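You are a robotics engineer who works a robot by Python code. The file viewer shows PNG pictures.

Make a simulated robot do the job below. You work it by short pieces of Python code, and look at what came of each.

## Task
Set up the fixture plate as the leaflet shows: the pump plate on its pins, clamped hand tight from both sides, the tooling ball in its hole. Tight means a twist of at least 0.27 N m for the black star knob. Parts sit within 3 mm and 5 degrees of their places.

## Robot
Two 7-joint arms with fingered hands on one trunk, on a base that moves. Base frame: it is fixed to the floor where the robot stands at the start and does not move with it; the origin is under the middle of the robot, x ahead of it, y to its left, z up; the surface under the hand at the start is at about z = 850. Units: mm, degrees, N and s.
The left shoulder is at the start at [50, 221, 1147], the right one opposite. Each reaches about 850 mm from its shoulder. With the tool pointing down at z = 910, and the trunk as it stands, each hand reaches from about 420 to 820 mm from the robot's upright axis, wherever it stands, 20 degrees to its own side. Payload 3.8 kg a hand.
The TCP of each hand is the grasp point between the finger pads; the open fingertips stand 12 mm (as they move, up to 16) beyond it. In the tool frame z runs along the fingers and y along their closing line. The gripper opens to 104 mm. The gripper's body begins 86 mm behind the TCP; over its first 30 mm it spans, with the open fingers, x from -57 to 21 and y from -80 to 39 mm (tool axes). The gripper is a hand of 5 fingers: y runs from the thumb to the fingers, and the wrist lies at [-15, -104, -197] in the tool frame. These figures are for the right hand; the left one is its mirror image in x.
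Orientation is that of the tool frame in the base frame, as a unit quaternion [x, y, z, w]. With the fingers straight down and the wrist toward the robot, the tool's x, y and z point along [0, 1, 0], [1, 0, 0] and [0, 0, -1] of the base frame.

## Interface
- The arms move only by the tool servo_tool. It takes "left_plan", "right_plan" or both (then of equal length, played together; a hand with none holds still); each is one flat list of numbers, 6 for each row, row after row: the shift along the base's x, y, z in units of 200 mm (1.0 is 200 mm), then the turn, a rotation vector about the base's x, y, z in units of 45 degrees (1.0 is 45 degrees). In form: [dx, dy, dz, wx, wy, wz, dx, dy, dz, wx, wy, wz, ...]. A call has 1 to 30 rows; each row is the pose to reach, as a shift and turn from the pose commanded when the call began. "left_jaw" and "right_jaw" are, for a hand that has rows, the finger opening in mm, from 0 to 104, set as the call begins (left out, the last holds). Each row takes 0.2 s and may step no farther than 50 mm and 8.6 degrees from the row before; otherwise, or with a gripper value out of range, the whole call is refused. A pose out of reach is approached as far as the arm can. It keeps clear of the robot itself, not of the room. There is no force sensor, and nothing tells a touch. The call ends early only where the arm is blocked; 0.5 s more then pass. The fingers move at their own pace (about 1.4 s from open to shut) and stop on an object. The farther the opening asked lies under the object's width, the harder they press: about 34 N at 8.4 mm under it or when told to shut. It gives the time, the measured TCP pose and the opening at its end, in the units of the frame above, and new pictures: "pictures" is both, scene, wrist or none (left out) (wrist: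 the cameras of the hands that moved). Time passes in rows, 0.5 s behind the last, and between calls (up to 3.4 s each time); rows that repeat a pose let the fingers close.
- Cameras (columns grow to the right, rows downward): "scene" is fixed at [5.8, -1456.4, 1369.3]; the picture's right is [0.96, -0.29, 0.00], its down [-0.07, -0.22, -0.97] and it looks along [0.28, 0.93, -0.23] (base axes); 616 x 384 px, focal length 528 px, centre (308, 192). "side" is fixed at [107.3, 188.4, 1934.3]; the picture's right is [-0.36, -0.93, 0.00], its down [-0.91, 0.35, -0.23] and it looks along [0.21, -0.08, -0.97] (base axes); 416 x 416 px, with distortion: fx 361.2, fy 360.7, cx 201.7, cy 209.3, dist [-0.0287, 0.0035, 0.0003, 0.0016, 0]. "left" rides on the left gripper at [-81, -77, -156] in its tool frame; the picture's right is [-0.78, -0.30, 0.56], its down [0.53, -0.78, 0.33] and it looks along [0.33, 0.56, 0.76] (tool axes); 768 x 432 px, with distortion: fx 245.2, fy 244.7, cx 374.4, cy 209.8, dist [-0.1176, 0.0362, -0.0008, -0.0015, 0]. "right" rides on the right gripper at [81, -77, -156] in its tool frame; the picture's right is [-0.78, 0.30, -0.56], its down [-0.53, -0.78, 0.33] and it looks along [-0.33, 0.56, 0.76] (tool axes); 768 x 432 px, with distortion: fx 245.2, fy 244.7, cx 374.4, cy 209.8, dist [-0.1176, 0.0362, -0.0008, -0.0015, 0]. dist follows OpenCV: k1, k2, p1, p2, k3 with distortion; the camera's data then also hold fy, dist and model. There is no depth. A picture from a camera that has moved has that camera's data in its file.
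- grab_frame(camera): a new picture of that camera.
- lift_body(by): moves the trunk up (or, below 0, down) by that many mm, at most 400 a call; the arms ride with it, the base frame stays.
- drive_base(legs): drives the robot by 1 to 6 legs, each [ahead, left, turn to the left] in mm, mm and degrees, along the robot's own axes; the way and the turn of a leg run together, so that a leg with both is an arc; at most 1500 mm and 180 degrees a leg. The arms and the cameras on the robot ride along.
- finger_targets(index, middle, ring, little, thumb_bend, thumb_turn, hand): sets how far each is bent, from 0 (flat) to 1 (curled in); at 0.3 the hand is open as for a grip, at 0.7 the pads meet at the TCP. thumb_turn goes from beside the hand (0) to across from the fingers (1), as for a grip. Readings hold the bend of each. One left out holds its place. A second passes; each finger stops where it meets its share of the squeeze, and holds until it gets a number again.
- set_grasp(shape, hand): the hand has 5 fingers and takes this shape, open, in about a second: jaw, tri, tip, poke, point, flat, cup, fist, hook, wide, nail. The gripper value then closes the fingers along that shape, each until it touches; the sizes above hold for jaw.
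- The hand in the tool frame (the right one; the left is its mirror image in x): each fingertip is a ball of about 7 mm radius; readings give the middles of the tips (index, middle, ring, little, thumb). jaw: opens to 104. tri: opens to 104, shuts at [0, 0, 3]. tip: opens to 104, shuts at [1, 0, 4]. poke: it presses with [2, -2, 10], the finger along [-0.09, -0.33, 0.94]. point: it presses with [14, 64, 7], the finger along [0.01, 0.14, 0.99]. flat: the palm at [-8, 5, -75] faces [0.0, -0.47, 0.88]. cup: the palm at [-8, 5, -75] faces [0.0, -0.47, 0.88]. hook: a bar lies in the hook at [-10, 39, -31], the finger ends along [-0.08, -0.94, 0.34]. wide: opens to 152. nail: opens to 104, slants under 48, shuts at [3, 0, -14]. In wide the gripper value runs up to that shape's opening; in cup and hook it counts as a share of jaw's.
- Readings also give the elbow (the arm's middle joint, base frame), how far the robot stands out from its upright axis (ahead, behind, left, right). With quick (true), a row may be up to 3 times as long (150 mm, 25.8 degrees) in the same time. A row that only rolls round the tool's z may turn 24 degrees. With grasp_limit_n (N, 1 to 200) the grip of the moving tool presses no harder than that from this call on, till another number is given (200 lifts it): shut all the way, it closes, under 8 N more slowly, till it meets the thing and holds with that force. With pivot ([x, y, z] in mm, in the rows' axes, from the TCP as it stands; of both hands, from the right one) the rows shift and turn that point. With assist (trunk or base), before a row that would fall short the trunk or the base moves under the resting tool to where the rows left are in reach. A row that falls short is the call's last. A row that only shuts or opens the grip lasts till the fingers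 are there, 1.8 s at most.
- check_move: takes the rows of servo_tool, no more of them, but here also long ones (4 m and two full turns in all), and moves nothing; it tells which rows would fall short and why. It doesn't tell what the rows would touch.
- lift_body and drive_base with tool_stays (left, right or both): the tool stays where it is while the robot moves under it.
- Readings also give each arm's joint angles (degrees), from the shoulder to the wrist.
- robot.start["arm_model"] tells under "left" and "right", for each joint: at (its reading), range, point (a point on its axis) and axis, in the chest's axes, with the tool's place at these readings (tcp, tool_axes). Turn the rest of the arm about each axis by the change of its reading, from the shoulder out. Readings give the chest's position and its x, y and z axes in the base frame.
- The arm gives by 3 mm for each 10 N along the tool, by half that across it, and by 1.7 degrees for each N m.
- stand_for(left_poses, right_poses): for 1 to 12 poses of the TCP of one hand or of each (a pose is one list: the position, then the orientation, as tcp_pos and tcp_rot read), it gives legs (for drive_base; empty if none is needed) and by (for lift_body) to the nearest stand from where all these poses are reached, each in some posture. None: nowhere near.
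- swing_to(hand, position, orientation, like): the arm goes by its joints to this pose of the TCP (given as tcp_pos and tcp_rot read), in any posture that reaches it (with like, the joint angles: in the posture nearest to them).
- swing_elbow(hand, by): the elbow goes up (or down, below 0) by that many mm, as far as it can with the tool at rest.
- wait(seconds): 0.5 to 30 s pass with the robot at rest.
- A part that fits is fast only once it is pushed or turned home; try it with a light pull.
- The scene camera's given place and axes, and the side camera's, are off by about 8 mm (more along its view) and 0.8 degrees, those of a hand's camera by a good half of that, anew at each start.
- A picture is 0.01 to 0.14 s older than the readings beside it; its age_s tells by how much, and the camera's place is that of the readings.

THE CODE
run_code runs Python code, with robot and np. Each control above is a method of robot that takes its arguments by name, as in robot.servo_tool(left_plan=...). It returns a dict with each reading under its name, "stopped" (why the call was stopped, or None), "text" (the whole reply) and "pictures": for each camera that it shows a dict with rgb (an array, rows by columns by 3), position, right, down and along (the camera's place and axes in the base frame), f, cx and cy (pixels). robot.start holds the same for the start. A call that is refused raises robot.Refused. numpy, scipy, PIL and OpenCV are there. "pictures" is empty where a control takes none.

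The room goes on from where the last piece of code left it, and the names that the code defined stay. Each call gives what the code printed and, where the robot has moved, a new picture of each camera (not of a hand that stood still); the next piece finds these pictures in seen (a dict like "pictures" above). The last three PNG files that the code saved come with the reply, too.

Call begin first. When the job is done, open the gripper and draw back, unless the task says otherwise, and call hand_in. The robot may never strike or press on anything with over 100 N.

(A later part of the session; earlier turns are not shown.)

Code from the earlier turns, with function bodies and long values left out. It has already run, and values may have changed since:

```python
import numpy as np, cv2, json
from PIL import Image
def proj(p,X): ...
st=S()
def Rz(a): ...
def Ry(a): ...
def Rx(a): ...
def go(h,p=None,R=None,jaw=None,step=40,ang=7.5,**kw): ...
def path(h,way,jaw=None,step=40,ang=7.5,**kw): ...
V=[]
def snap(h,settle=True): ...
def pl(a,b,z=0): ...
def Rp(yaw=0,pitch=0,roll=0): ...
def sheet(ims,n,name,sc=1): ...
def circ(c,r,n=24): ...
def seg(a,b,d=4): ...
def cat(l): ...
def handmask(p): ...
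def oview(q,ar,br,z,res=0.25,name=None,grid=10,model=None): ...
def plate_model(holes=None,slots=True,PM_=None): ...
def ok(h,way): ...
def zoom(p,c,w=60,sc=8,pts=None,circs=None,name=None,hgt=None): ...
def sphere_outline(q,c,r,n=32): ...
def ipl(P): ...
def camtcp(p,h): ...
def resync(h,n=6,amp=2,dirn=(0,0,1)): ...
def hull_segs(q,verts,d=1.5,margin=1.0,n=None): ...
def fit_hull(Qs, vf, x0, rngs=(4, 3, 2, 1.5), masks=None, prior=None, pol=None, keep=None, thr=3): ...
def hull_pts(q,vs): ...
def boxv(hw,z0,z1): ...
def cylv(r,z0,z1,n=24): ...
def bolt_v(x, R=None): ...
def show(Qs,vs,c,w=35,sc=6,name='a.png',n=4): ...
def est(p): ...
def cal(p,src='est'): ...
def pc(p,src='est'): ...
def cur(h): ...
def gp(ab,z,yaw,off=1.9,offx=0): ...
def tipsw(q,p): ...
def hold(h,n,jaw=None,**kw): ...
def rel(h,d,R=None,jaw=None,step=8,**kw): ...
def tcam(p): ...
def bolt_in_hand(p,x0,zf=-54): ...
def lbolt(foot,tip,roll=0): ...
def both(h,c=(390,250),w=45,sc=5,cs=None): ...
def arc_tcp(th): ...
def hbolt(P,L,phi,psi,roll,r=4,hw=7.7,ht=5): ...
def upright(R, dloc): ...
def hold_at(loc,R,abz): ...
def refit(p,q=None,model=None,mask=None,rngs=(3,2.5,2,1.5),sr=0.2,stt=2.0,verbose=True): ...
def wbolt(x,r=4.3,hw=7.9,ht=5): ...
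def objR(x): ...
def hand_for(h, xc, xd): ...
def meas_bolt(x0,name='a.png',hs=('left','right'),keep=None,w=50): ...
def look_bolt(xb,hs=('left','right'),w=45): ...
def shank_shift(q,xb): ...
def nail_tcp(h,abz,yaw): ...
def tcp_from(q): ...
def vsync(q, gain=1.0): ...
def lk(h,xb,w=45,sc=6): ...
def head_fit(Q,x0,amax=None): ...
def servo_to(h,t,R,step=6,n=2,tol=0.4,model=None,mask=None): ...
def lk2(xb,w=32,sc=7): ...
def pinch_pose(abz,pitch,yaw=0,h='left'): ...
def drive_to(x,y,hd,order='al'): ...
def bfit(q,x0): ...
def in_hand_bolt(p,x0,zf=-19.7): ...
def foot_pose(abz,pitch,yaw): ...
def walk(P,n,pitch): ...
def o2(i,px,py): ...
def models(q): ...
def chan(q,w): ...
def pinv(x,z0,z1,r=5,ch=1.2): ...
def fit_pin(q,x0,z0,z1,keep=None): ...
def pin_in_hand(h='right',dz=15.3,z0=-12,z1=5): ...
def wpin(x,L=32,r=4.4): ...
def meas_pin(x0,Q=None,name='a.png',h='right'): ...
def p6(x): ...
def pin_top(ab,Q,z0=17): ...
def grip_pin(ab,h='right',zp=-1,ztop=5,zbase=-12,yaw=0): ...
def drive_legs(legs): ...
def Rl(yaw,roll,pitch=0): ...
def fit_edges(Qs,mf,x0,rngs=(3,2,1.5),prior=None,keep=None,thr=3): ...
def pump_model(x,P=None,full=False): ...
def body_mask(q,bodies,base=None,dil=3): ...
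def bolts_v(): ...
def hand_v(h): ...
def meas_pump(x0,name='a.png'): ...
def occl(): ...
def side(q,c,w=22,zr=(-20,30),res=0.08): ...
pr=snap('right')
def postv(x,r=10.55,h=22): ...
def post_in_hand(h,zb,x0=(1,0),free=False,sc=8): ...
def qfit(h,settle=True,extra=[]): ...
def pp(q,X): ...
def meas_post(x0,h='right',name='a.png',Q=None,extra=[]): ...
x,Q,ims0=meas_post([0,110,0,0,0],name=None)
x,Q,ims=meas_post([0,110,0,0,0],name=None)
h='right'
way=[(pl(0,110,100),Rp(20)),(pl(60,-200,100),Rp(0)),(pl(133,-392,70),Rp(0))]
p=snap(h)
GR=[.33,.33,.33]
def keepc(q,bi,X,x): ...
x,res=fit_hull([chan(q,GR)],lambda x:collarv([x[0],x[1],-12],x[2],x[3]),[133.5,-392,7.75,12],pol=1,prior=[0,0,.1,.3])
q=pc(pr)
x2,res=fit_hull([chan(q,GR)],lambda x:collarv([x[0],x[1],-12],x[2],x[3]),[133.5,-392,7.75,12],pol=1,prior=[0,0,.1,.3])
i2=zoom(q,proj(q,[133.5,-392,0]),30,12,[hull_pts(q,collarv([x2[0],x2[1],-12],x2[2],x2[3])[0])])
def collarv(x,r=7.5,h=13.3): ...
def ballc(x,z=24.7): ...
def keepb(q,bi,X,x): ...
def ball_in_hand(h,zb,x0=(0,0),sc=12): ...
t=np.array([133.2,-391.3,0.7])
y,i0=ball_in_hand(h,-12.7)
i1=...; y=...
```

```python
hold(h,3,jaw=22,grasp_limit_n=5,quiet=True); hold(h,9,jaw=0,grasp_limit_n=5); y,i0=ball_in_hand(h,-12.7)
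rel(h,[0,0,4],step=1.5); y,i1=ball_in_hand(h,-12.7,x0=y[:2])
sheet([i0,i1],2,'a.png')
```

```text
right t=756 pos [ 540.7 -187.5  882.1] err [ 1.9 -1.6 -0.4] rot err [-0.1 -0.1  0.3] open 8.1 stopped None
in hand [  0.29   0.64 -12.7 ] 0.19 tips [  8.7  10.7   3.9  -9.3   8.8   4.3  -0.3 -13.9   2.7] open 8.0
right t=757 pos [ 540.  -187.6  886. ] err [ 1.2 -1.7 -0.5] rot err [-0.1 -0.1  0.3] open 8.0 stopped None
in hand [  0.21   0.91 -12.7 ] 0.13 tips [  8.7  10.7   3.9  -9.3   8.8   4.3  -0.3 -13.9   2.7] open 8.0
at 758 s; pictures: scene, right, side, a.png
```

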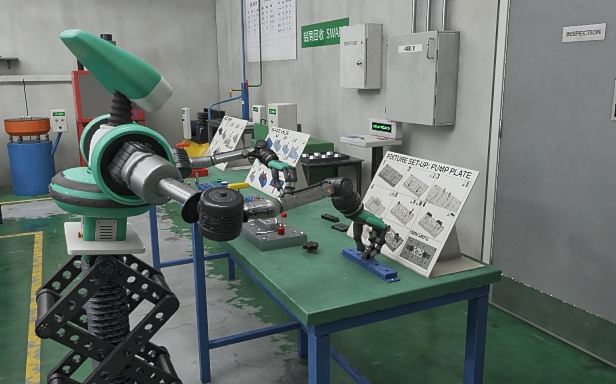

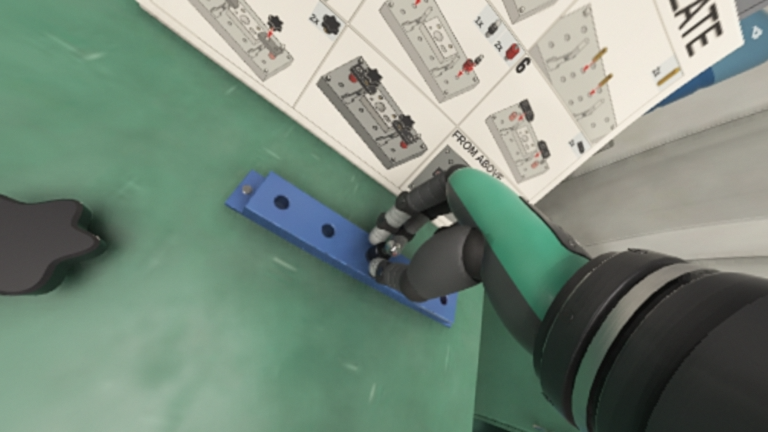

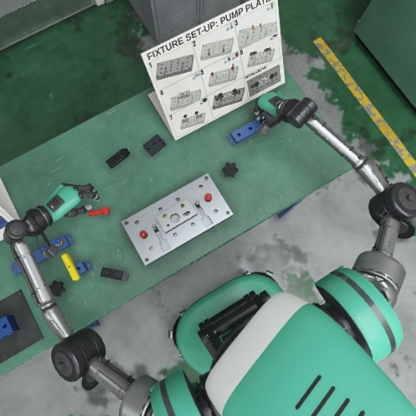

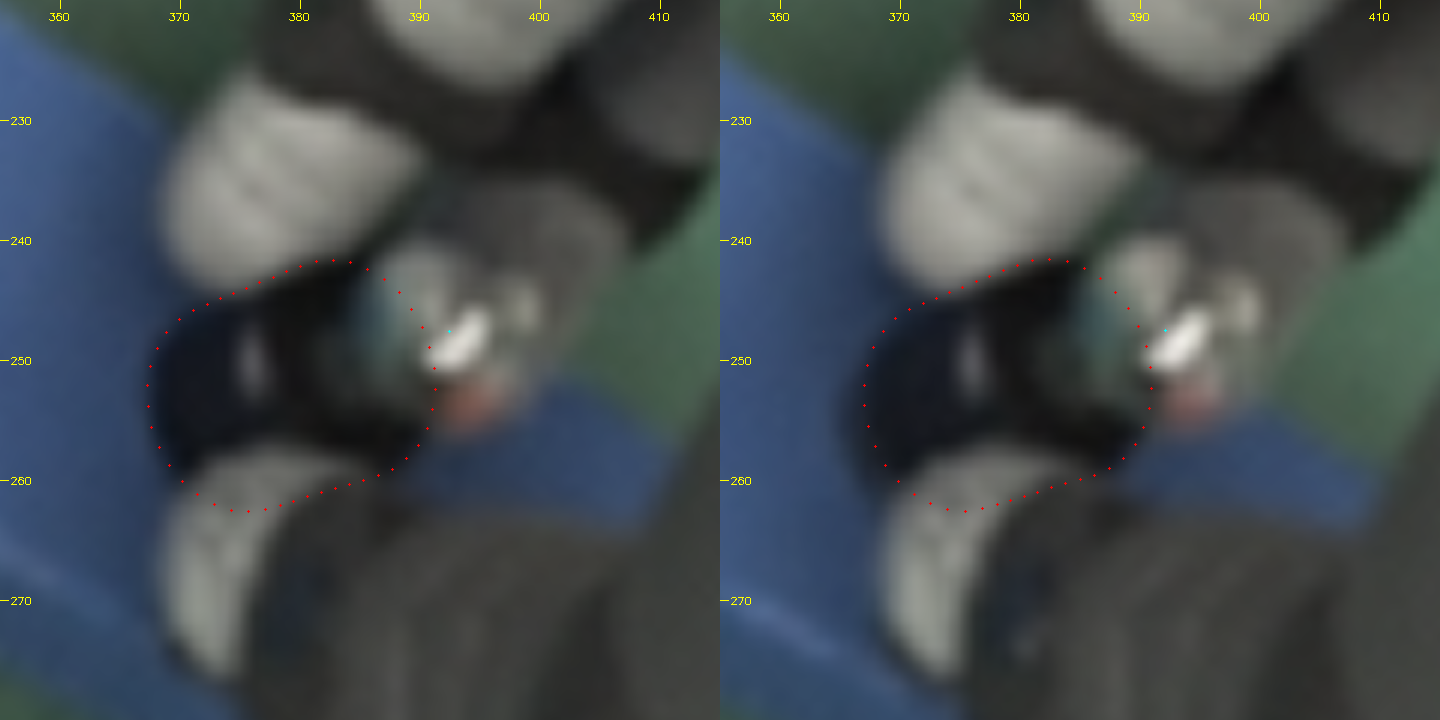

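```python
rel(h,[0,0,13],step=2.5); y,i0=ball_in_hand(h,-12.7,x0=y[:2])
rel(h,[0,0,20],step=5); y,i1=ball_in_hand(h,-12.7,x0=y[:2])
if st.last['right_opening']<5 or np.abs(y[:2]-[.2,.9]).max()>2: 
    sheet([i0,i1],2,'a.png'); raise RuntimeError('moved')
way=[(pl(120,-370,60),Rp(0)),(pl(75,-170,70),Rp(45)),(pl(45.5,-110.8,62),Rp(45))]
print(ok(h,way)); path(h,way,step=20,ang=5)
go(h,pl(45.5,-110.8,36),Rp(45),step=6,quiet=True); resync(h,4,1.2)
y,i2=ball_in_hand(h,-12.7,x0=y[:2])
way=[(pl(160,190,90),Rp(-70,0,-25)),(pl(170,70,70),Rp(-70,0,-25))]
print(ok('left',way)); path('left',way,step=25)
sheet([i0,i1,i2],3,'a.png',0.8)
```

```text
right t=759 pos [ 539.7 -187.4  899.3] err [ 0.9 -1.5 -0.2] rot err [-0.1 -0.1  0.3] open 7.1 stopped None
in hand [  0.49   0.81 -12.7 ] 0.13 tips [  8.7  10.7   3.9  -9.5   9.4   4.2  -0.8 -12.2   2. ] open 7.0
right t=761 pos [ 540.2 -187.1  919.8] err [ 1.4 -1.2  0.3] rot err [-0.1 -0.1  0.3] open 7.0 stopped None
in hand [  0.49   0.78 -12.7 ] 0.1 tips [  8.7  10.7   3.9  -9.5   9.4   4.2  -0.8 -12.2   2. ] open 7.0
True
right t=765 pos [406.   74.  943.9] err [ 0.7 -1.9  0.1] rot err [0.  0.  0.1] open 5.9 stopped None
resync right [ 0.16 -0.28  0.15  0.11  0.06  0.03] sd [0.63 0.84 1.13 0.05 0.05 0.04]
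in hand [  0.03   1.3  -12.7 ] 0.16 tips [  8.9   9.8   4.8  -9.5   9.4   4.2   0.8 -13.8   3.8] open 4.9
True
left t=771 pos [498.5 275.3 950. ] err [ 0.8  0.3 -1.8] rot err [0.1 0.  0.3] open 19.4 stopped None
at 771 s; pictures: scene, right, left, side, a.png
```

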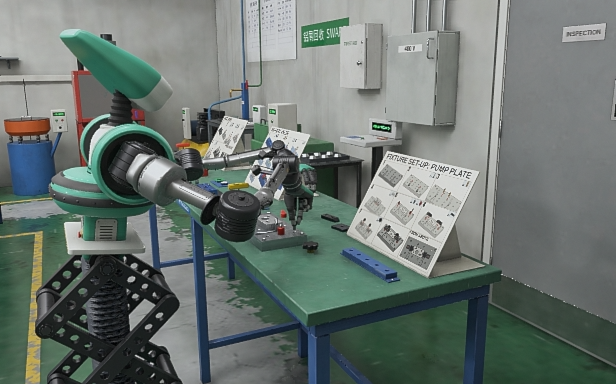

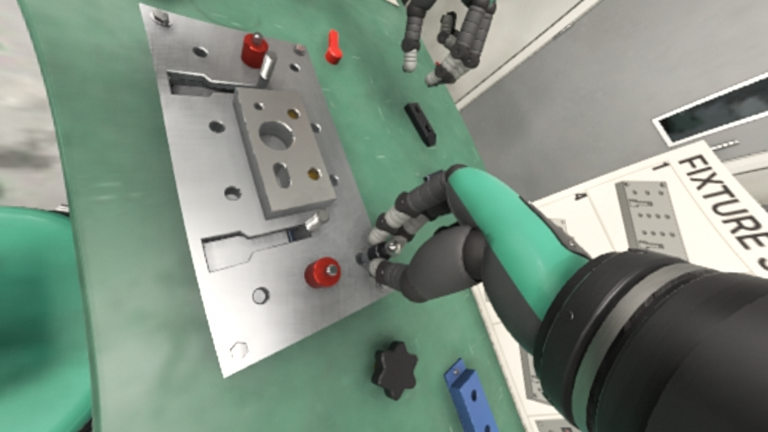

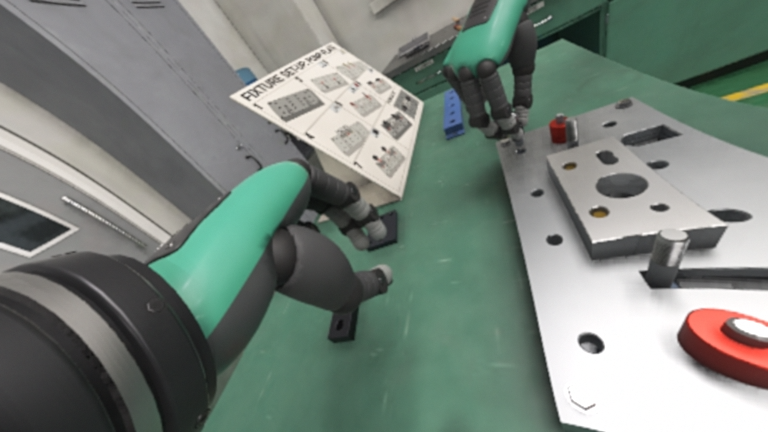

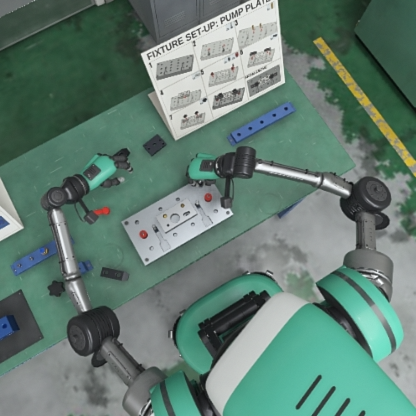

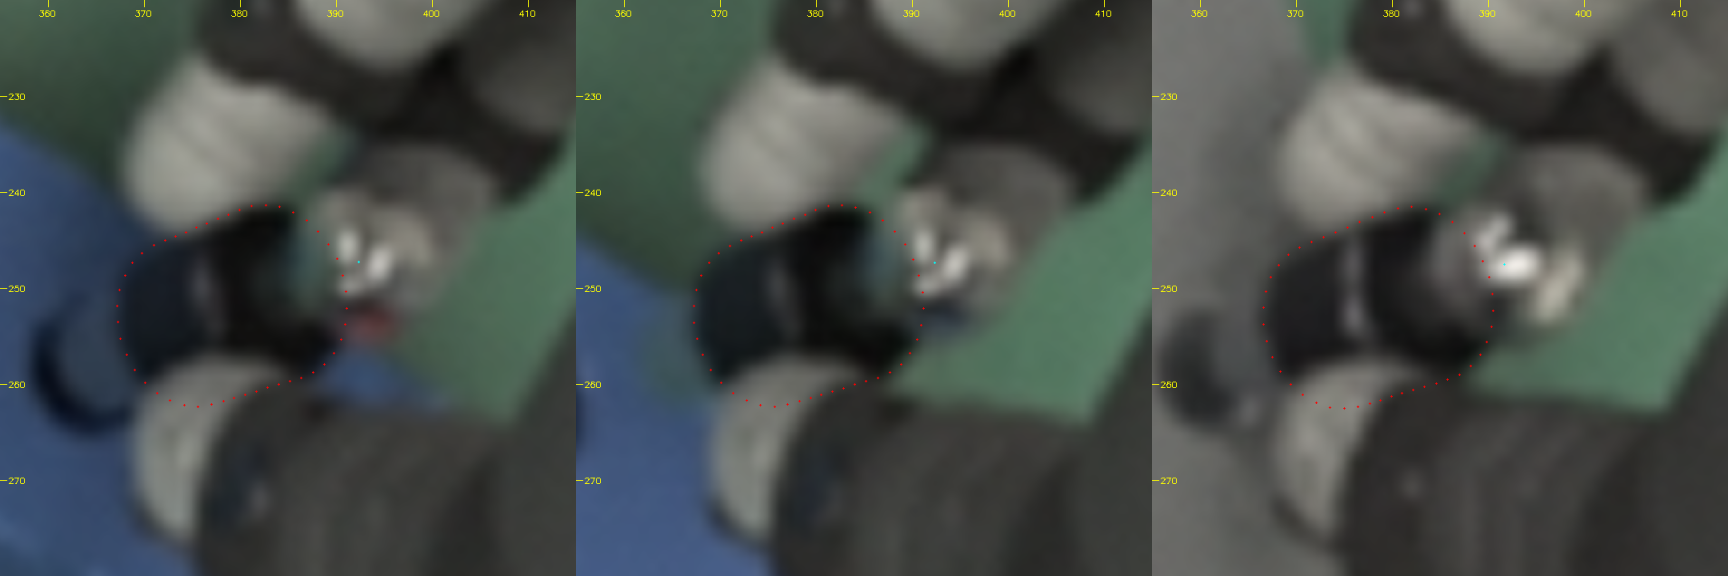

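```python
def stemv(x,r=5,L=13):
    x=np.r_[x,0,0][:5]
    return [np.array(x[:3])+(Ry(x[3])*Rx(-x[4])).apply(np.vstack([cylv(r,-L+1,0),circ([0,0,-L],r-1,24)[0]]))]
def posts_v(): return [postv([0,s*110,0])[0] for s in(1,-1)]
def meas_ball(name='a.png',zb=-12.7):
    Q=[qfit('right',True,posts_v()),qfit('left',False,posts_v())]
    t,R=tcp_from(Q[0]); z=t[2]+zb; keepb.f=lambda x:[x[0],x[1],z]
    x0=t[:2]+Rz(45).apply([.1,1.1,0])[:2]
    x,res=fit_hull([chan(Q[0],GR)],lambda x:collarv([x[0],x[1],z]),x0,pol=1,keep=keepb,rngs=(2,1.5)); x=np.r_[x,z]
    print('ball',x,round(res,2),'tcp',t,'cmd',cur('right'),'open',st.last['right_opening'])
    ims=[zoom(q,proj(q,x),w,360//w,[pp(q,plate_model()[0]),hull_pts(q,collarv(x)[0]),hull_pts(q,stemv(x)[0])[::2]]) for q,w in zip(Q,(24,18))]
    if name: sheet(ims,2,name)
    return x,Q,ims
go('right',pl(45.6,-110.8,27.7),Rp(45),step=4)
x,Q,ims=meas_ball()
```

```text
right t=772 pos [407.8  76.4 907.1] err [ 2.4  0.5 -2.4] rot err [0.  0.1 0.1] open 6.9 stopped None
ball [  46.52 -109.32   13.66] 0.15 tcp [  46.76 -110.16   26.36] cmd [  45.6 -110.8   27.7] open 6.9
at 773 s; pictures: scene, right, side, a.png
```

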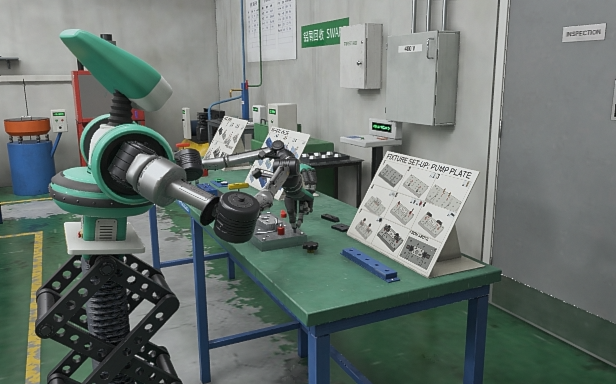

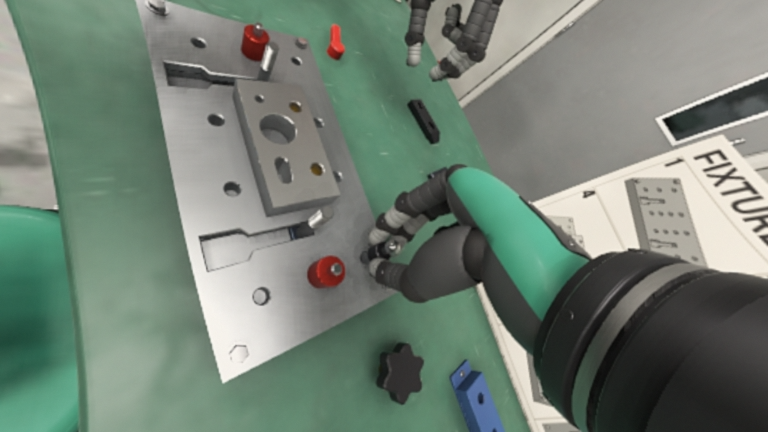

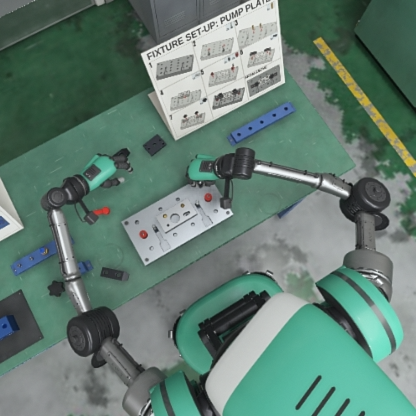

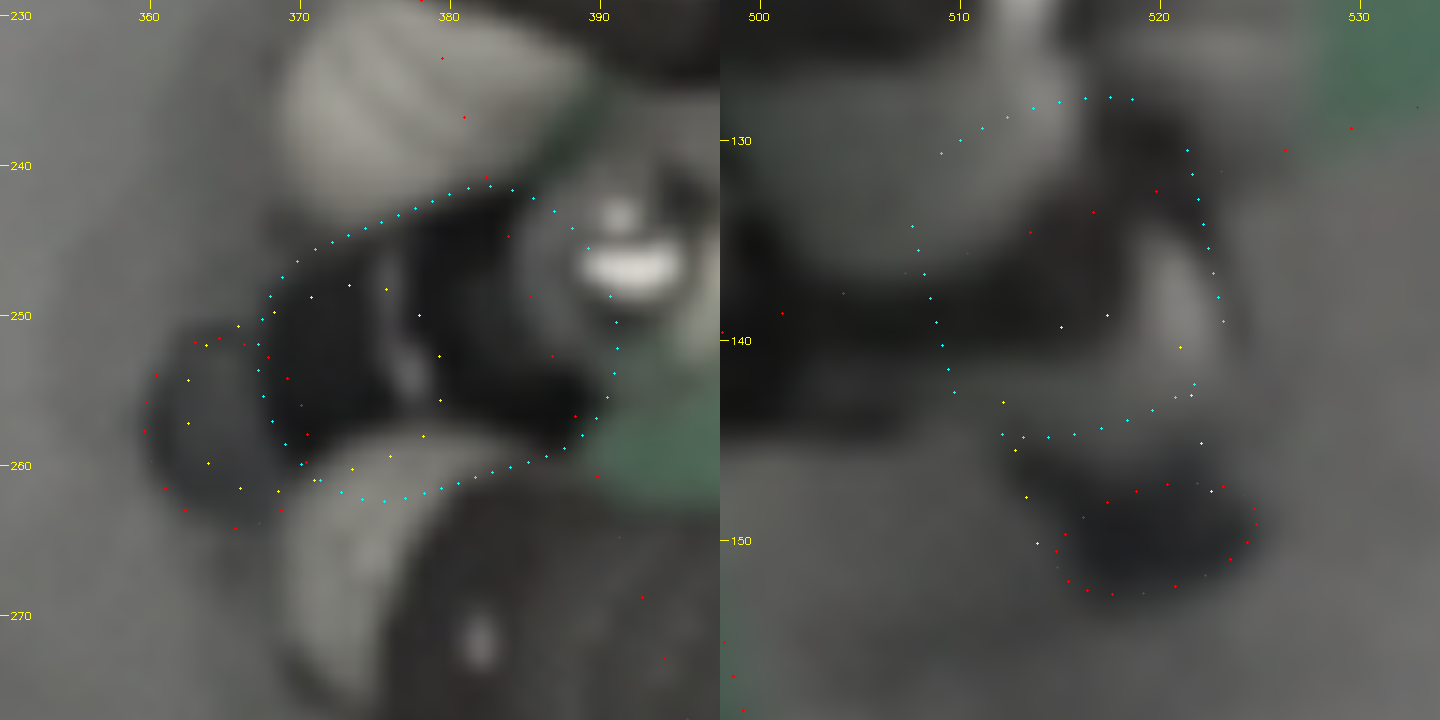

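```python
rel('right',[-1.0,-0.5,1.0],step=4)
x,Q,ims=meas_ball()
```

```text
right t=773 pos [405.4  74.5 908.8] err [ 0.9 -0.8 -1.7] rot err [ 0.1 -0.   0.1] open 6.9 stopped None
ball [  44.84 -110.75   14.32] 0.12 tcp [  45.28 -111.57   27.02] cmd [  44.6 -111.3   28.7] open 6.9
at 774 s; pictures: scene, side, a.png
```

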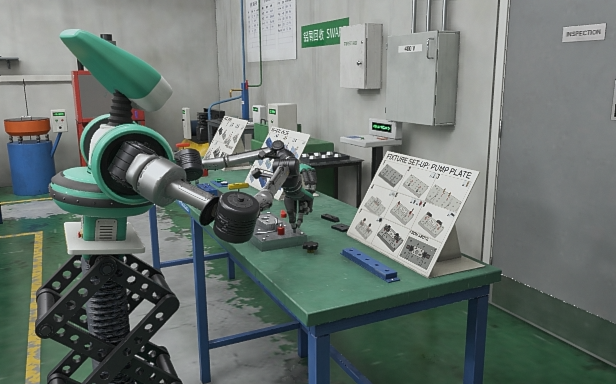

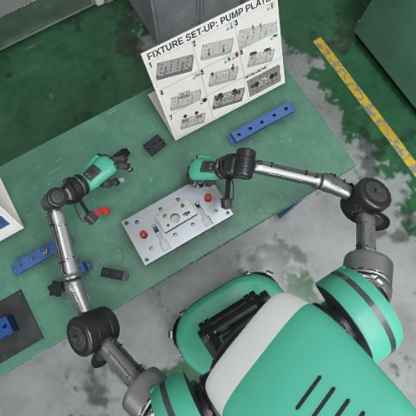

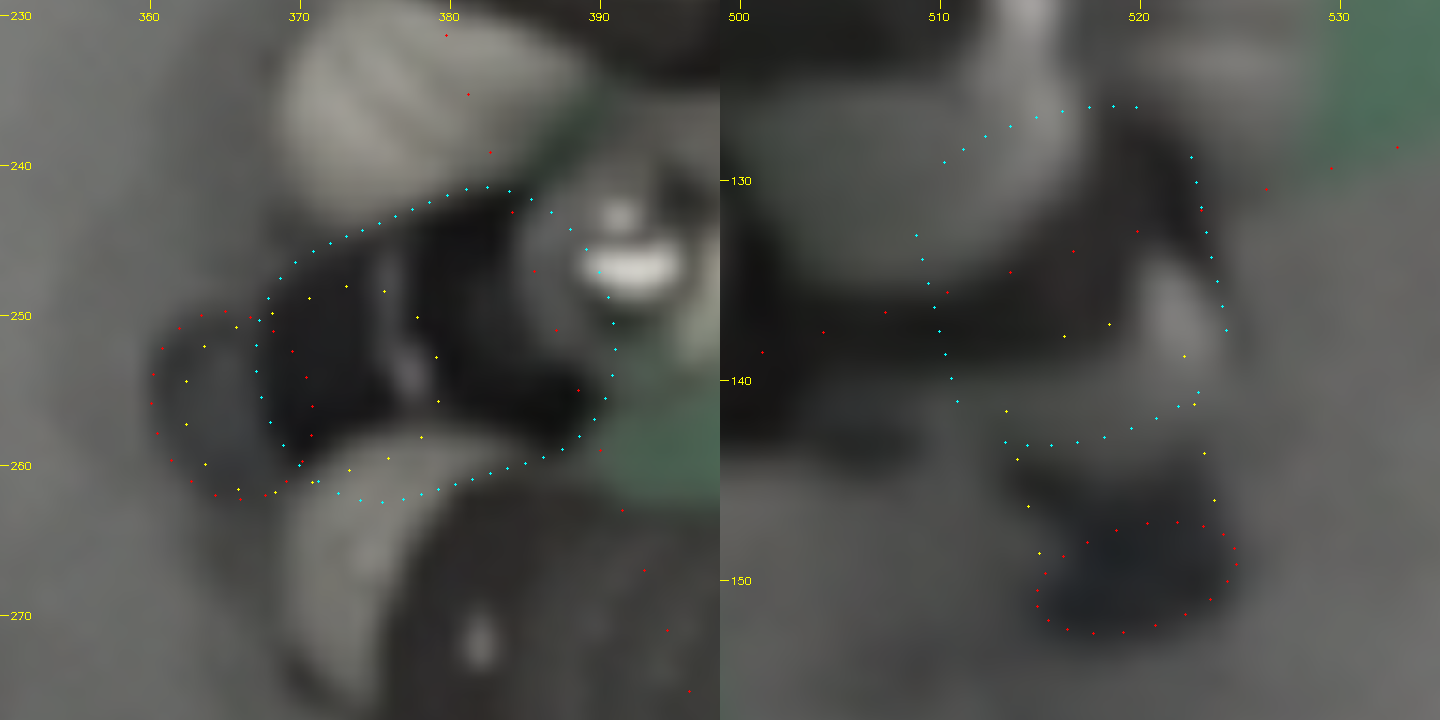

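```python
rel('right',[0.1,0.5,0],step=4,quiet=True)
rel('right',[0,0,-5.5],step=1.1)
x,Q,ims=meas_ball()
```

```text
right t=776 pos [405.1  75.6 904.2] err [ 0.6 -0.2 -0.8] rot err [0.1 0.1 0.1] open 4.6 stopped None
ball [  43.9  -109.89    9.37] 0.19 tcp [  45.04 -111.01   22.07] cmd [  44.7 -110.8   23.2] open 4.1
at 777 s; pictures: scene, right, side, a.png
```

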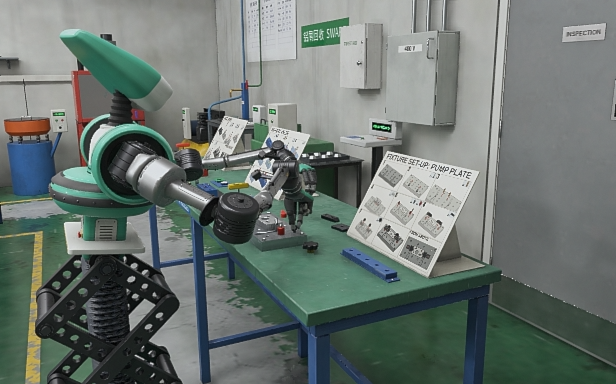

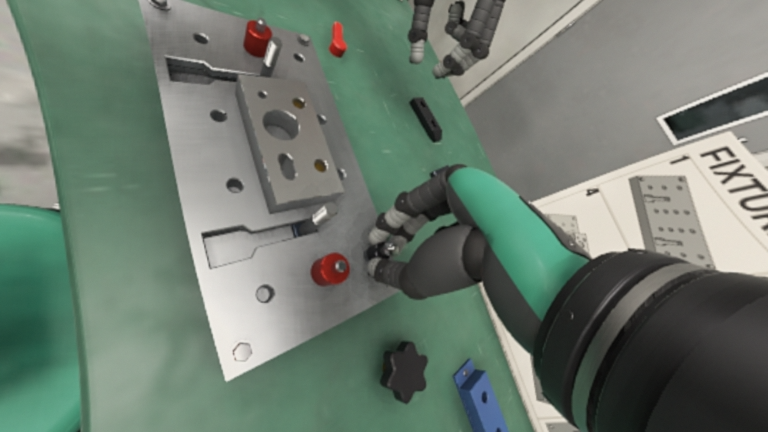

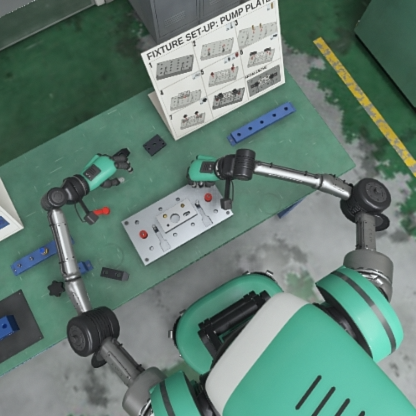

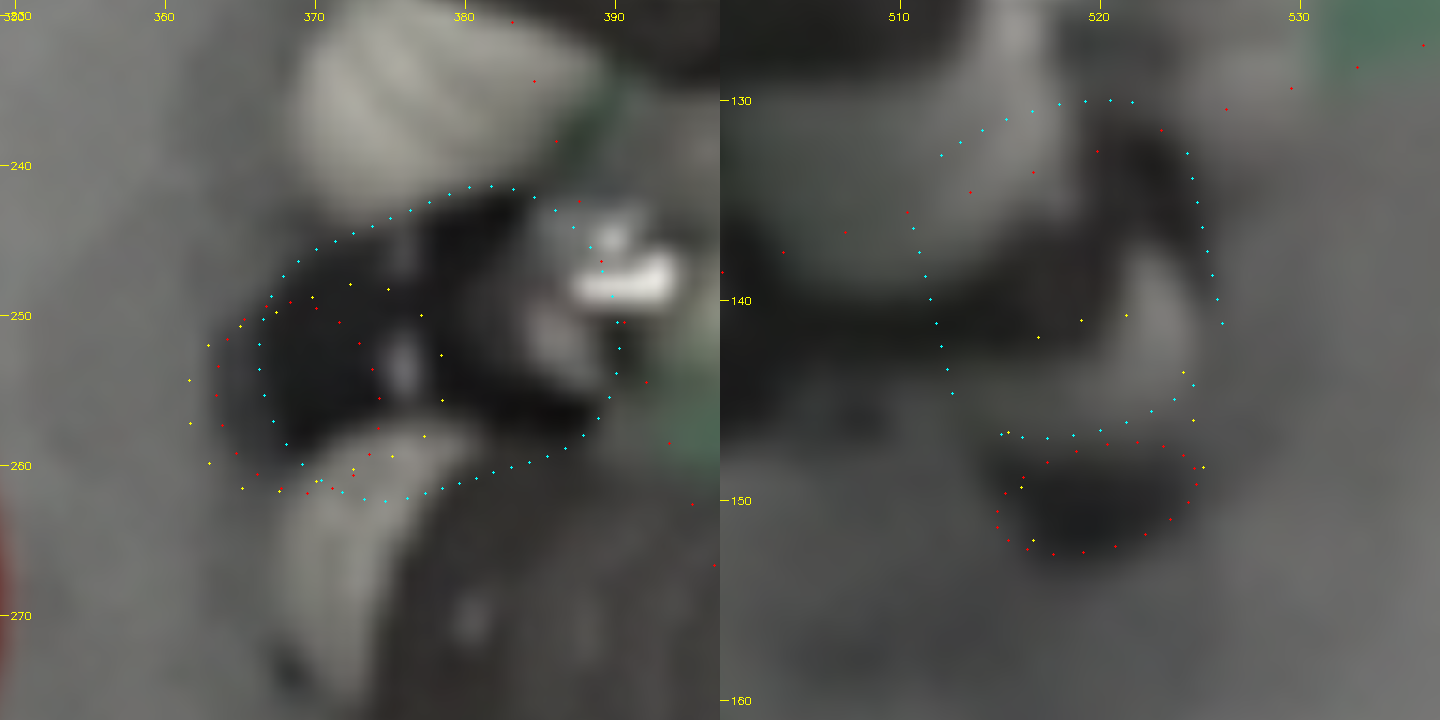

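```python
rel('right',[0.8,0,-3],step=1.1,quiet=True); rel('right',[0,0,-4.5],step=1.2)
x,Q,ims=meas_ball()
```

```text
right t=779 pos [406.2  75.1 896. ] err [ 0.9 -0.8 -1.5] rot err [0.1 0.1 0.1] open 6.3 stopped None
ball [  45.08 -109.93    1.26] 0.19 tcp [  45.66 -110.96   13.96] cmd [  45.5 -110.8   15.7] open 6.3
at 779 s; pictures: scene, right, side, a.png
```

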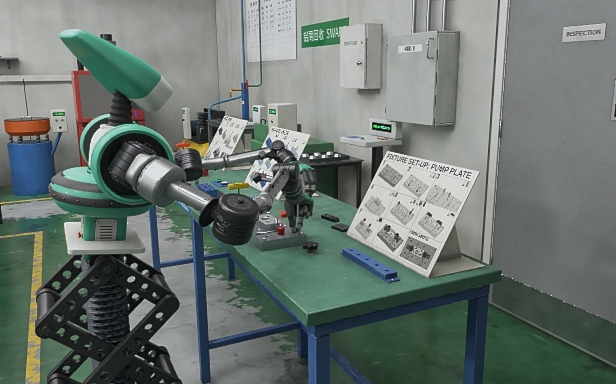

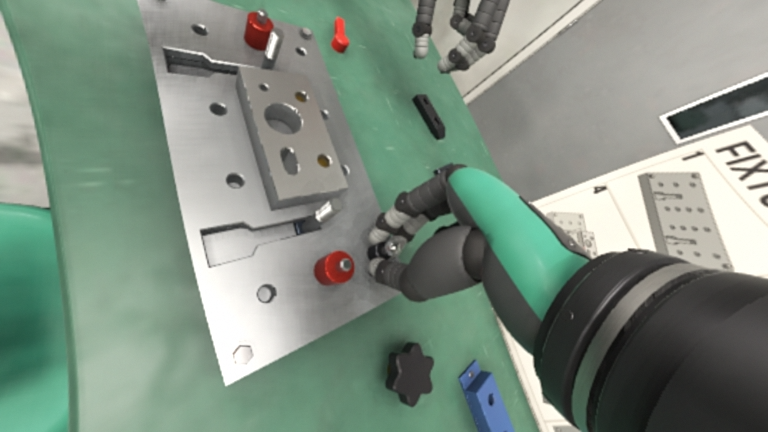

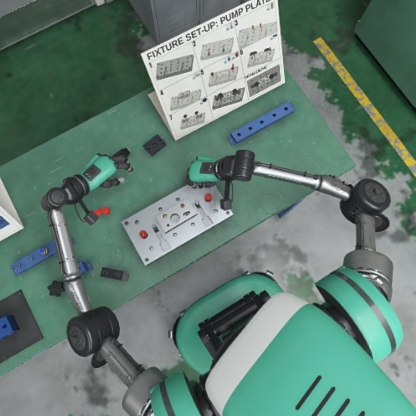

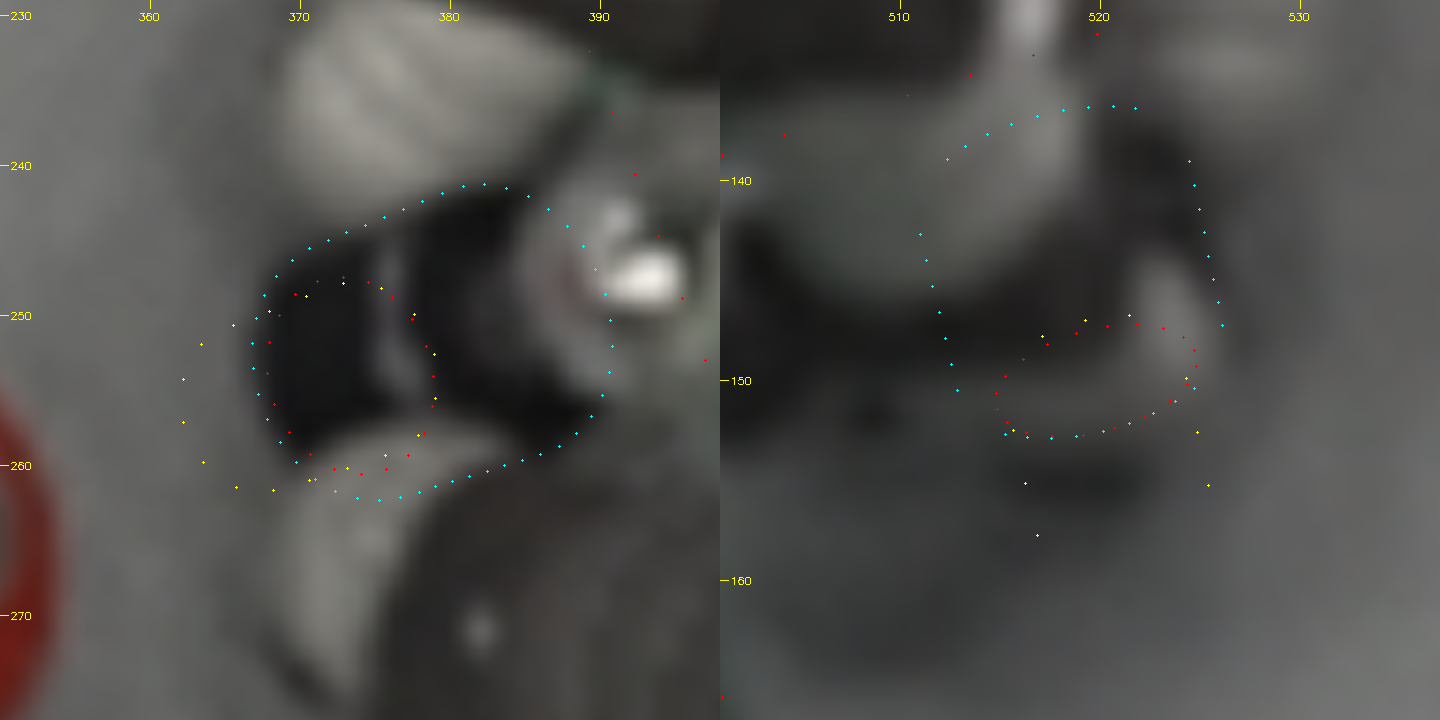

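```python
rel('right',[0,0,-1.2],step=1.2,quiet=True)
hold('right',4,jaw=24); rel('right',[0,0,8],step=3,quiet=True); rel('right',[0,0,35],step=8)
def meas_ball2(name='a.png'):
    Q=[qfit('right',True,posts_v()),qfit('left',False,posts_v())]
    keepb.f=lambda x:x
    x,res=fit_hull([chan(q,GR) for q in Q],lambda x:collarv(x),[45,-110,0],pol=1,keep=keepb,rngs=(2,1.5))
    print('ball',x,round(res,2))
    ims=[zoom(q,proj(q,x+[0,0,10]),w,360//w,[pp(q,plate_model()[0]),hull_pts(q,collarv(x)[0]),proj(q,ballc(x))]) for q,w in zip(Q,(24,18))]
    if name: sheet(ims,2,name)
    return x,Q,ims
x,Q,ims=meas_ball2()
```

```text
right t=782 pos [406.1  74.7 894.8] err [ 0.8 -1.2 -1.5] rot err [0.1 0.1 0.1] open 23.9 stopped None
right t=784 pos [405.   76.  940.9] err [-0.3  0.1  1.6] rot err [0.1 0.1 0.1] open 23.9 stopped None
ball [  45.17 -110.05   -0.06] 0.19
at 785 s; pictures: scene, right, side, a.png
```

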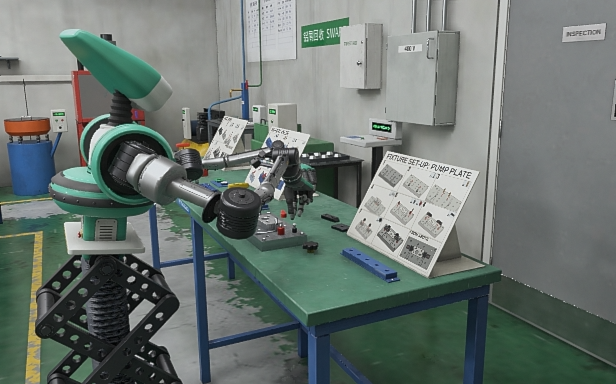

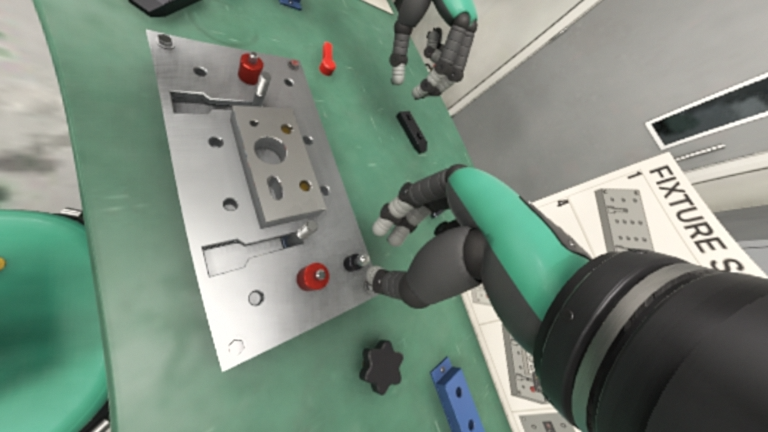

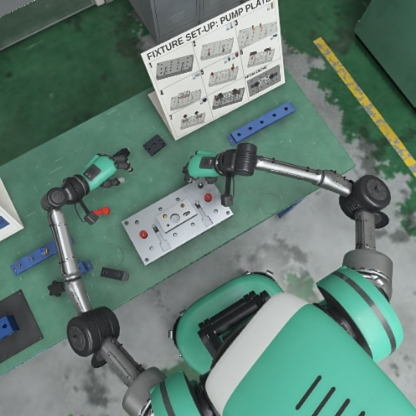

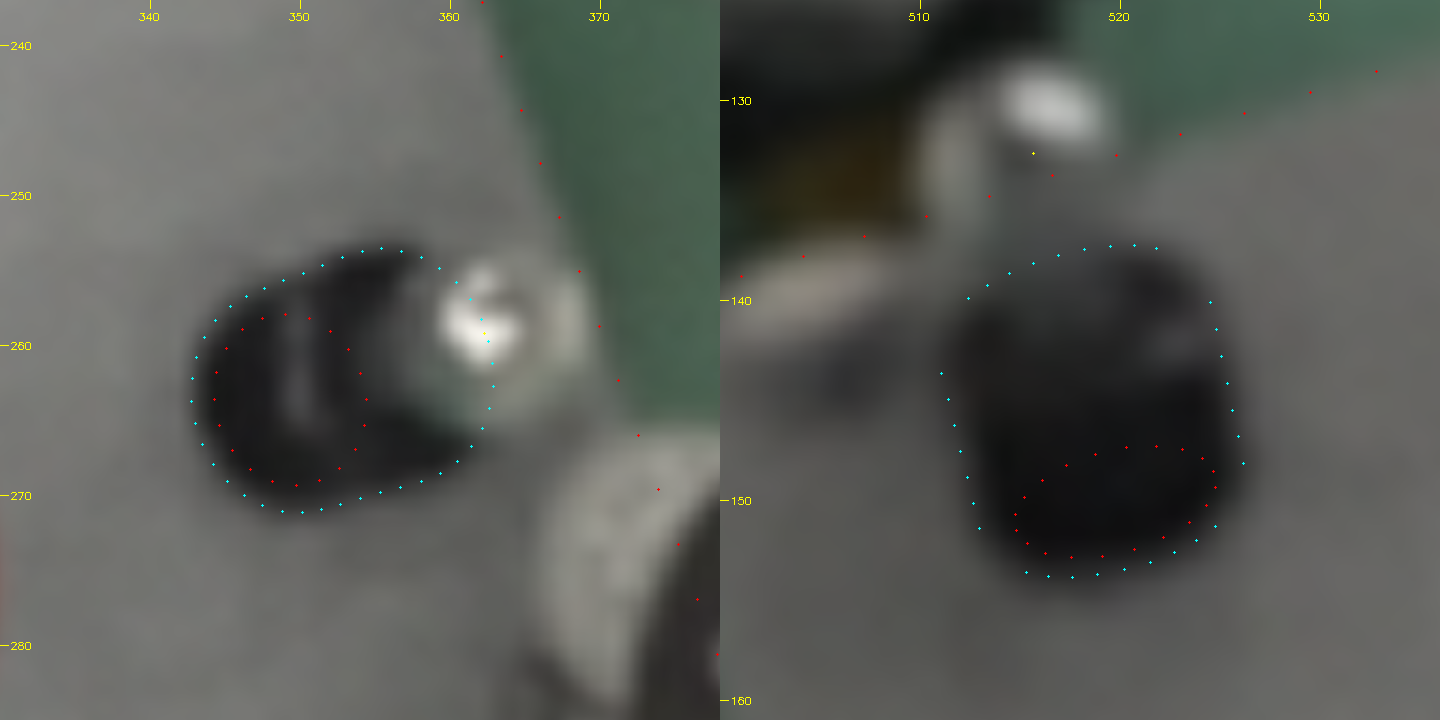

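```python
way=[(pl(45,-115,90),Rp(45)),(pl(60,-150,85),Rp(60,-25))]
print(ok('right',way)); path('right',way,step=25)
way=[(pl(150,100,110),Rp(-60,0,-15)),(pl(20,200,120),Rp(-30)),(pl(-10,215,90),Rp(-40))]
print(ok('left',way)); path('left',way,step=30,jaw=50)
ql=qfit('left',True,posts_v()); qr=qfit('right',False,posts_v())
print(ql['dx'],qr['dx'],ql['position'],qr['position'])
oview(ql,(-100,10),(190,300),-22,0.125,'a.png')
Image.fromarray(qr['rgb']).save('b.png')
```

```text
True
right t=786 pos [426.6  39.8 966.3] err [ 0.4  0.1 -0.5] rot err [-0.5 -0.2  0.1] open 23.9 stopped None
True
left t=789 pos [294.4 386.4 971.4] err [-1.6 -1.4 -0.4] rot err [ 0.1 -0.4 -0.1] open 48.7 stopped None
[ 0.04 -0.4   0.54  0.05 -0.04 -0.04] [ 0.09  0.49  1.05 -0.09 -0.02  0.07] [-119.57  203.4   243.2 ] [-115.15 -177.66  179.12]
at 789 s; pictures: scene, right, left, side, a.png, b.png
```

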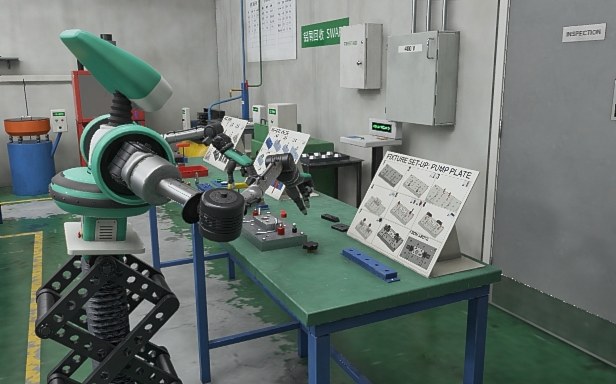

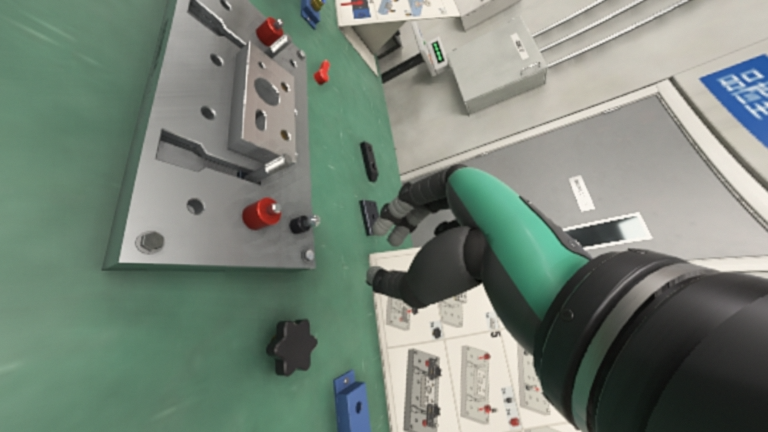

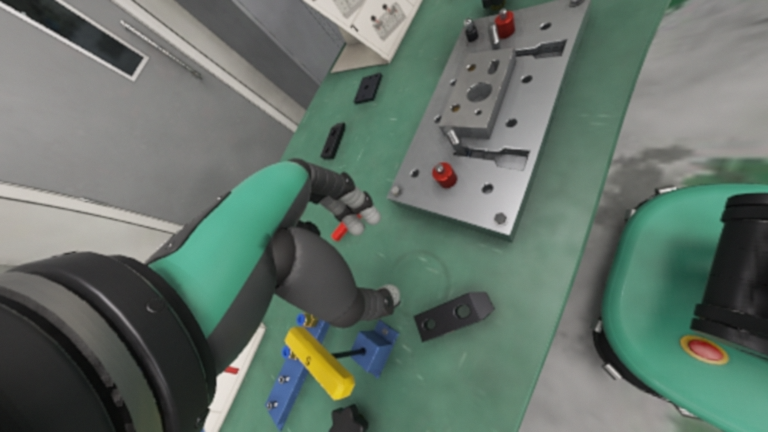

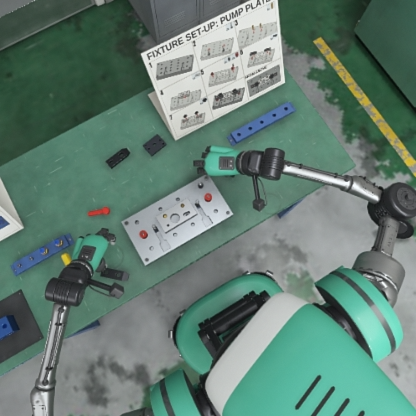

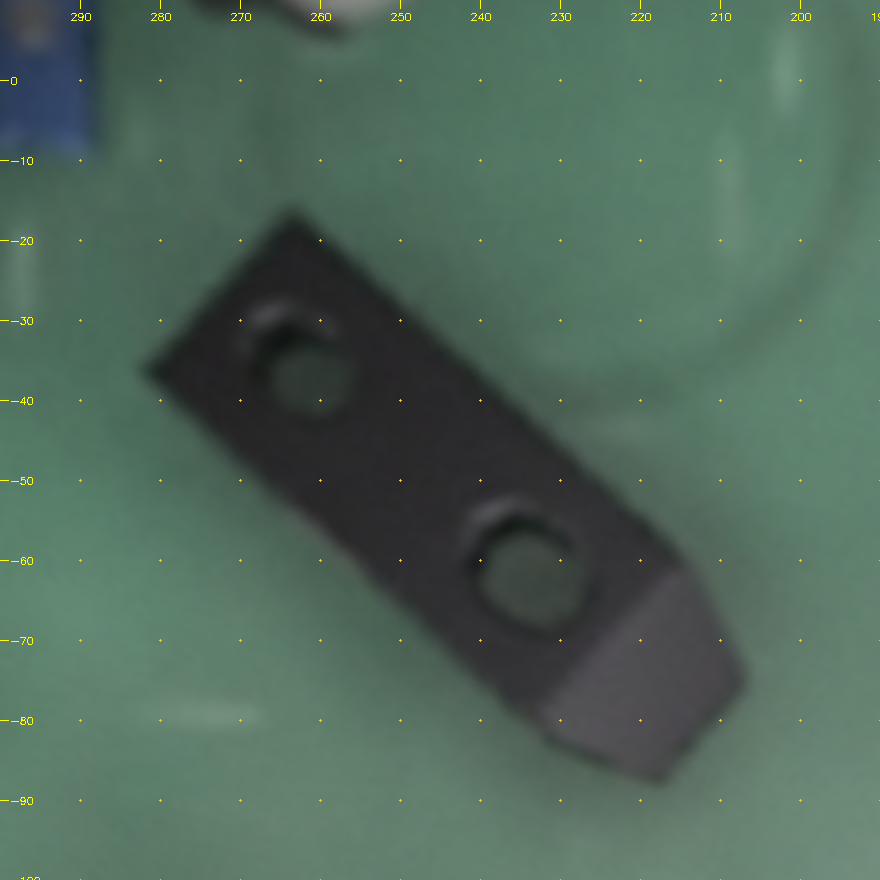

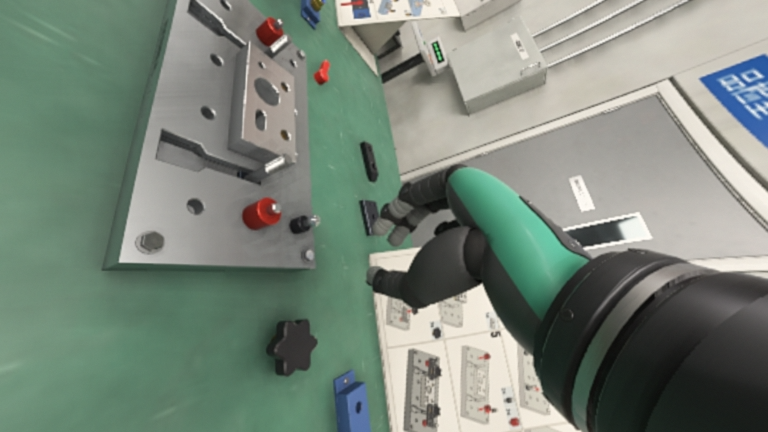

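```python
ql['mask']=handmask(ql); qr['mask']=handmask(qr)
x,res=fit_edges([ql,qr],lambda x:pump_model(x),[0.3,0.1,20.5,1,0,0],prior=[.02,.02,.02,.05,.1,.1]); print('pump',x,res)
i1=zoom(qr,proj(qr,[0,-15,10]),70,7,[pp(qr,pump_model(x,full=True)[0]),pp(qr,cat([seg([-28,-55,0],[-28,55,0],5),seg([-28,-55.5,0],[28,-55.5,0],5)])[0])])
i2=zoom(ql,proj(ql,[0,15,10]),70,7,[pp(ql,pump_model(x,full=True)[0])])
sheet([np.rot90(i1),i2],2,'a.png')
# earlier right-camera view of strap B
cands=[p for p in V[-60:] if p['h']=='right' and abs(ipl(p['tp'])[1]-110)<5]
qs=refit(cands[-1],mask=body_mask(pc(cands[-1]),occl()+posts_v()),verbose=True)
i1=zoom(qs,proj(qs,[-50,245,-25]),55,8); i2=zoom(ql,proj(ql,[-50,245,-25]),55,8); sheet([i1,i2],2,'b.png')
```

```text
pump [-0.31 -0.7  22.48  0.84  0.89  0.16] 0.22647694688245407
right plate refit [-0.9  -0.07  0.63  0.04 -0.02  0.01] res 0.24 n 249
at 789 s; pictures: a.png, b.png
```

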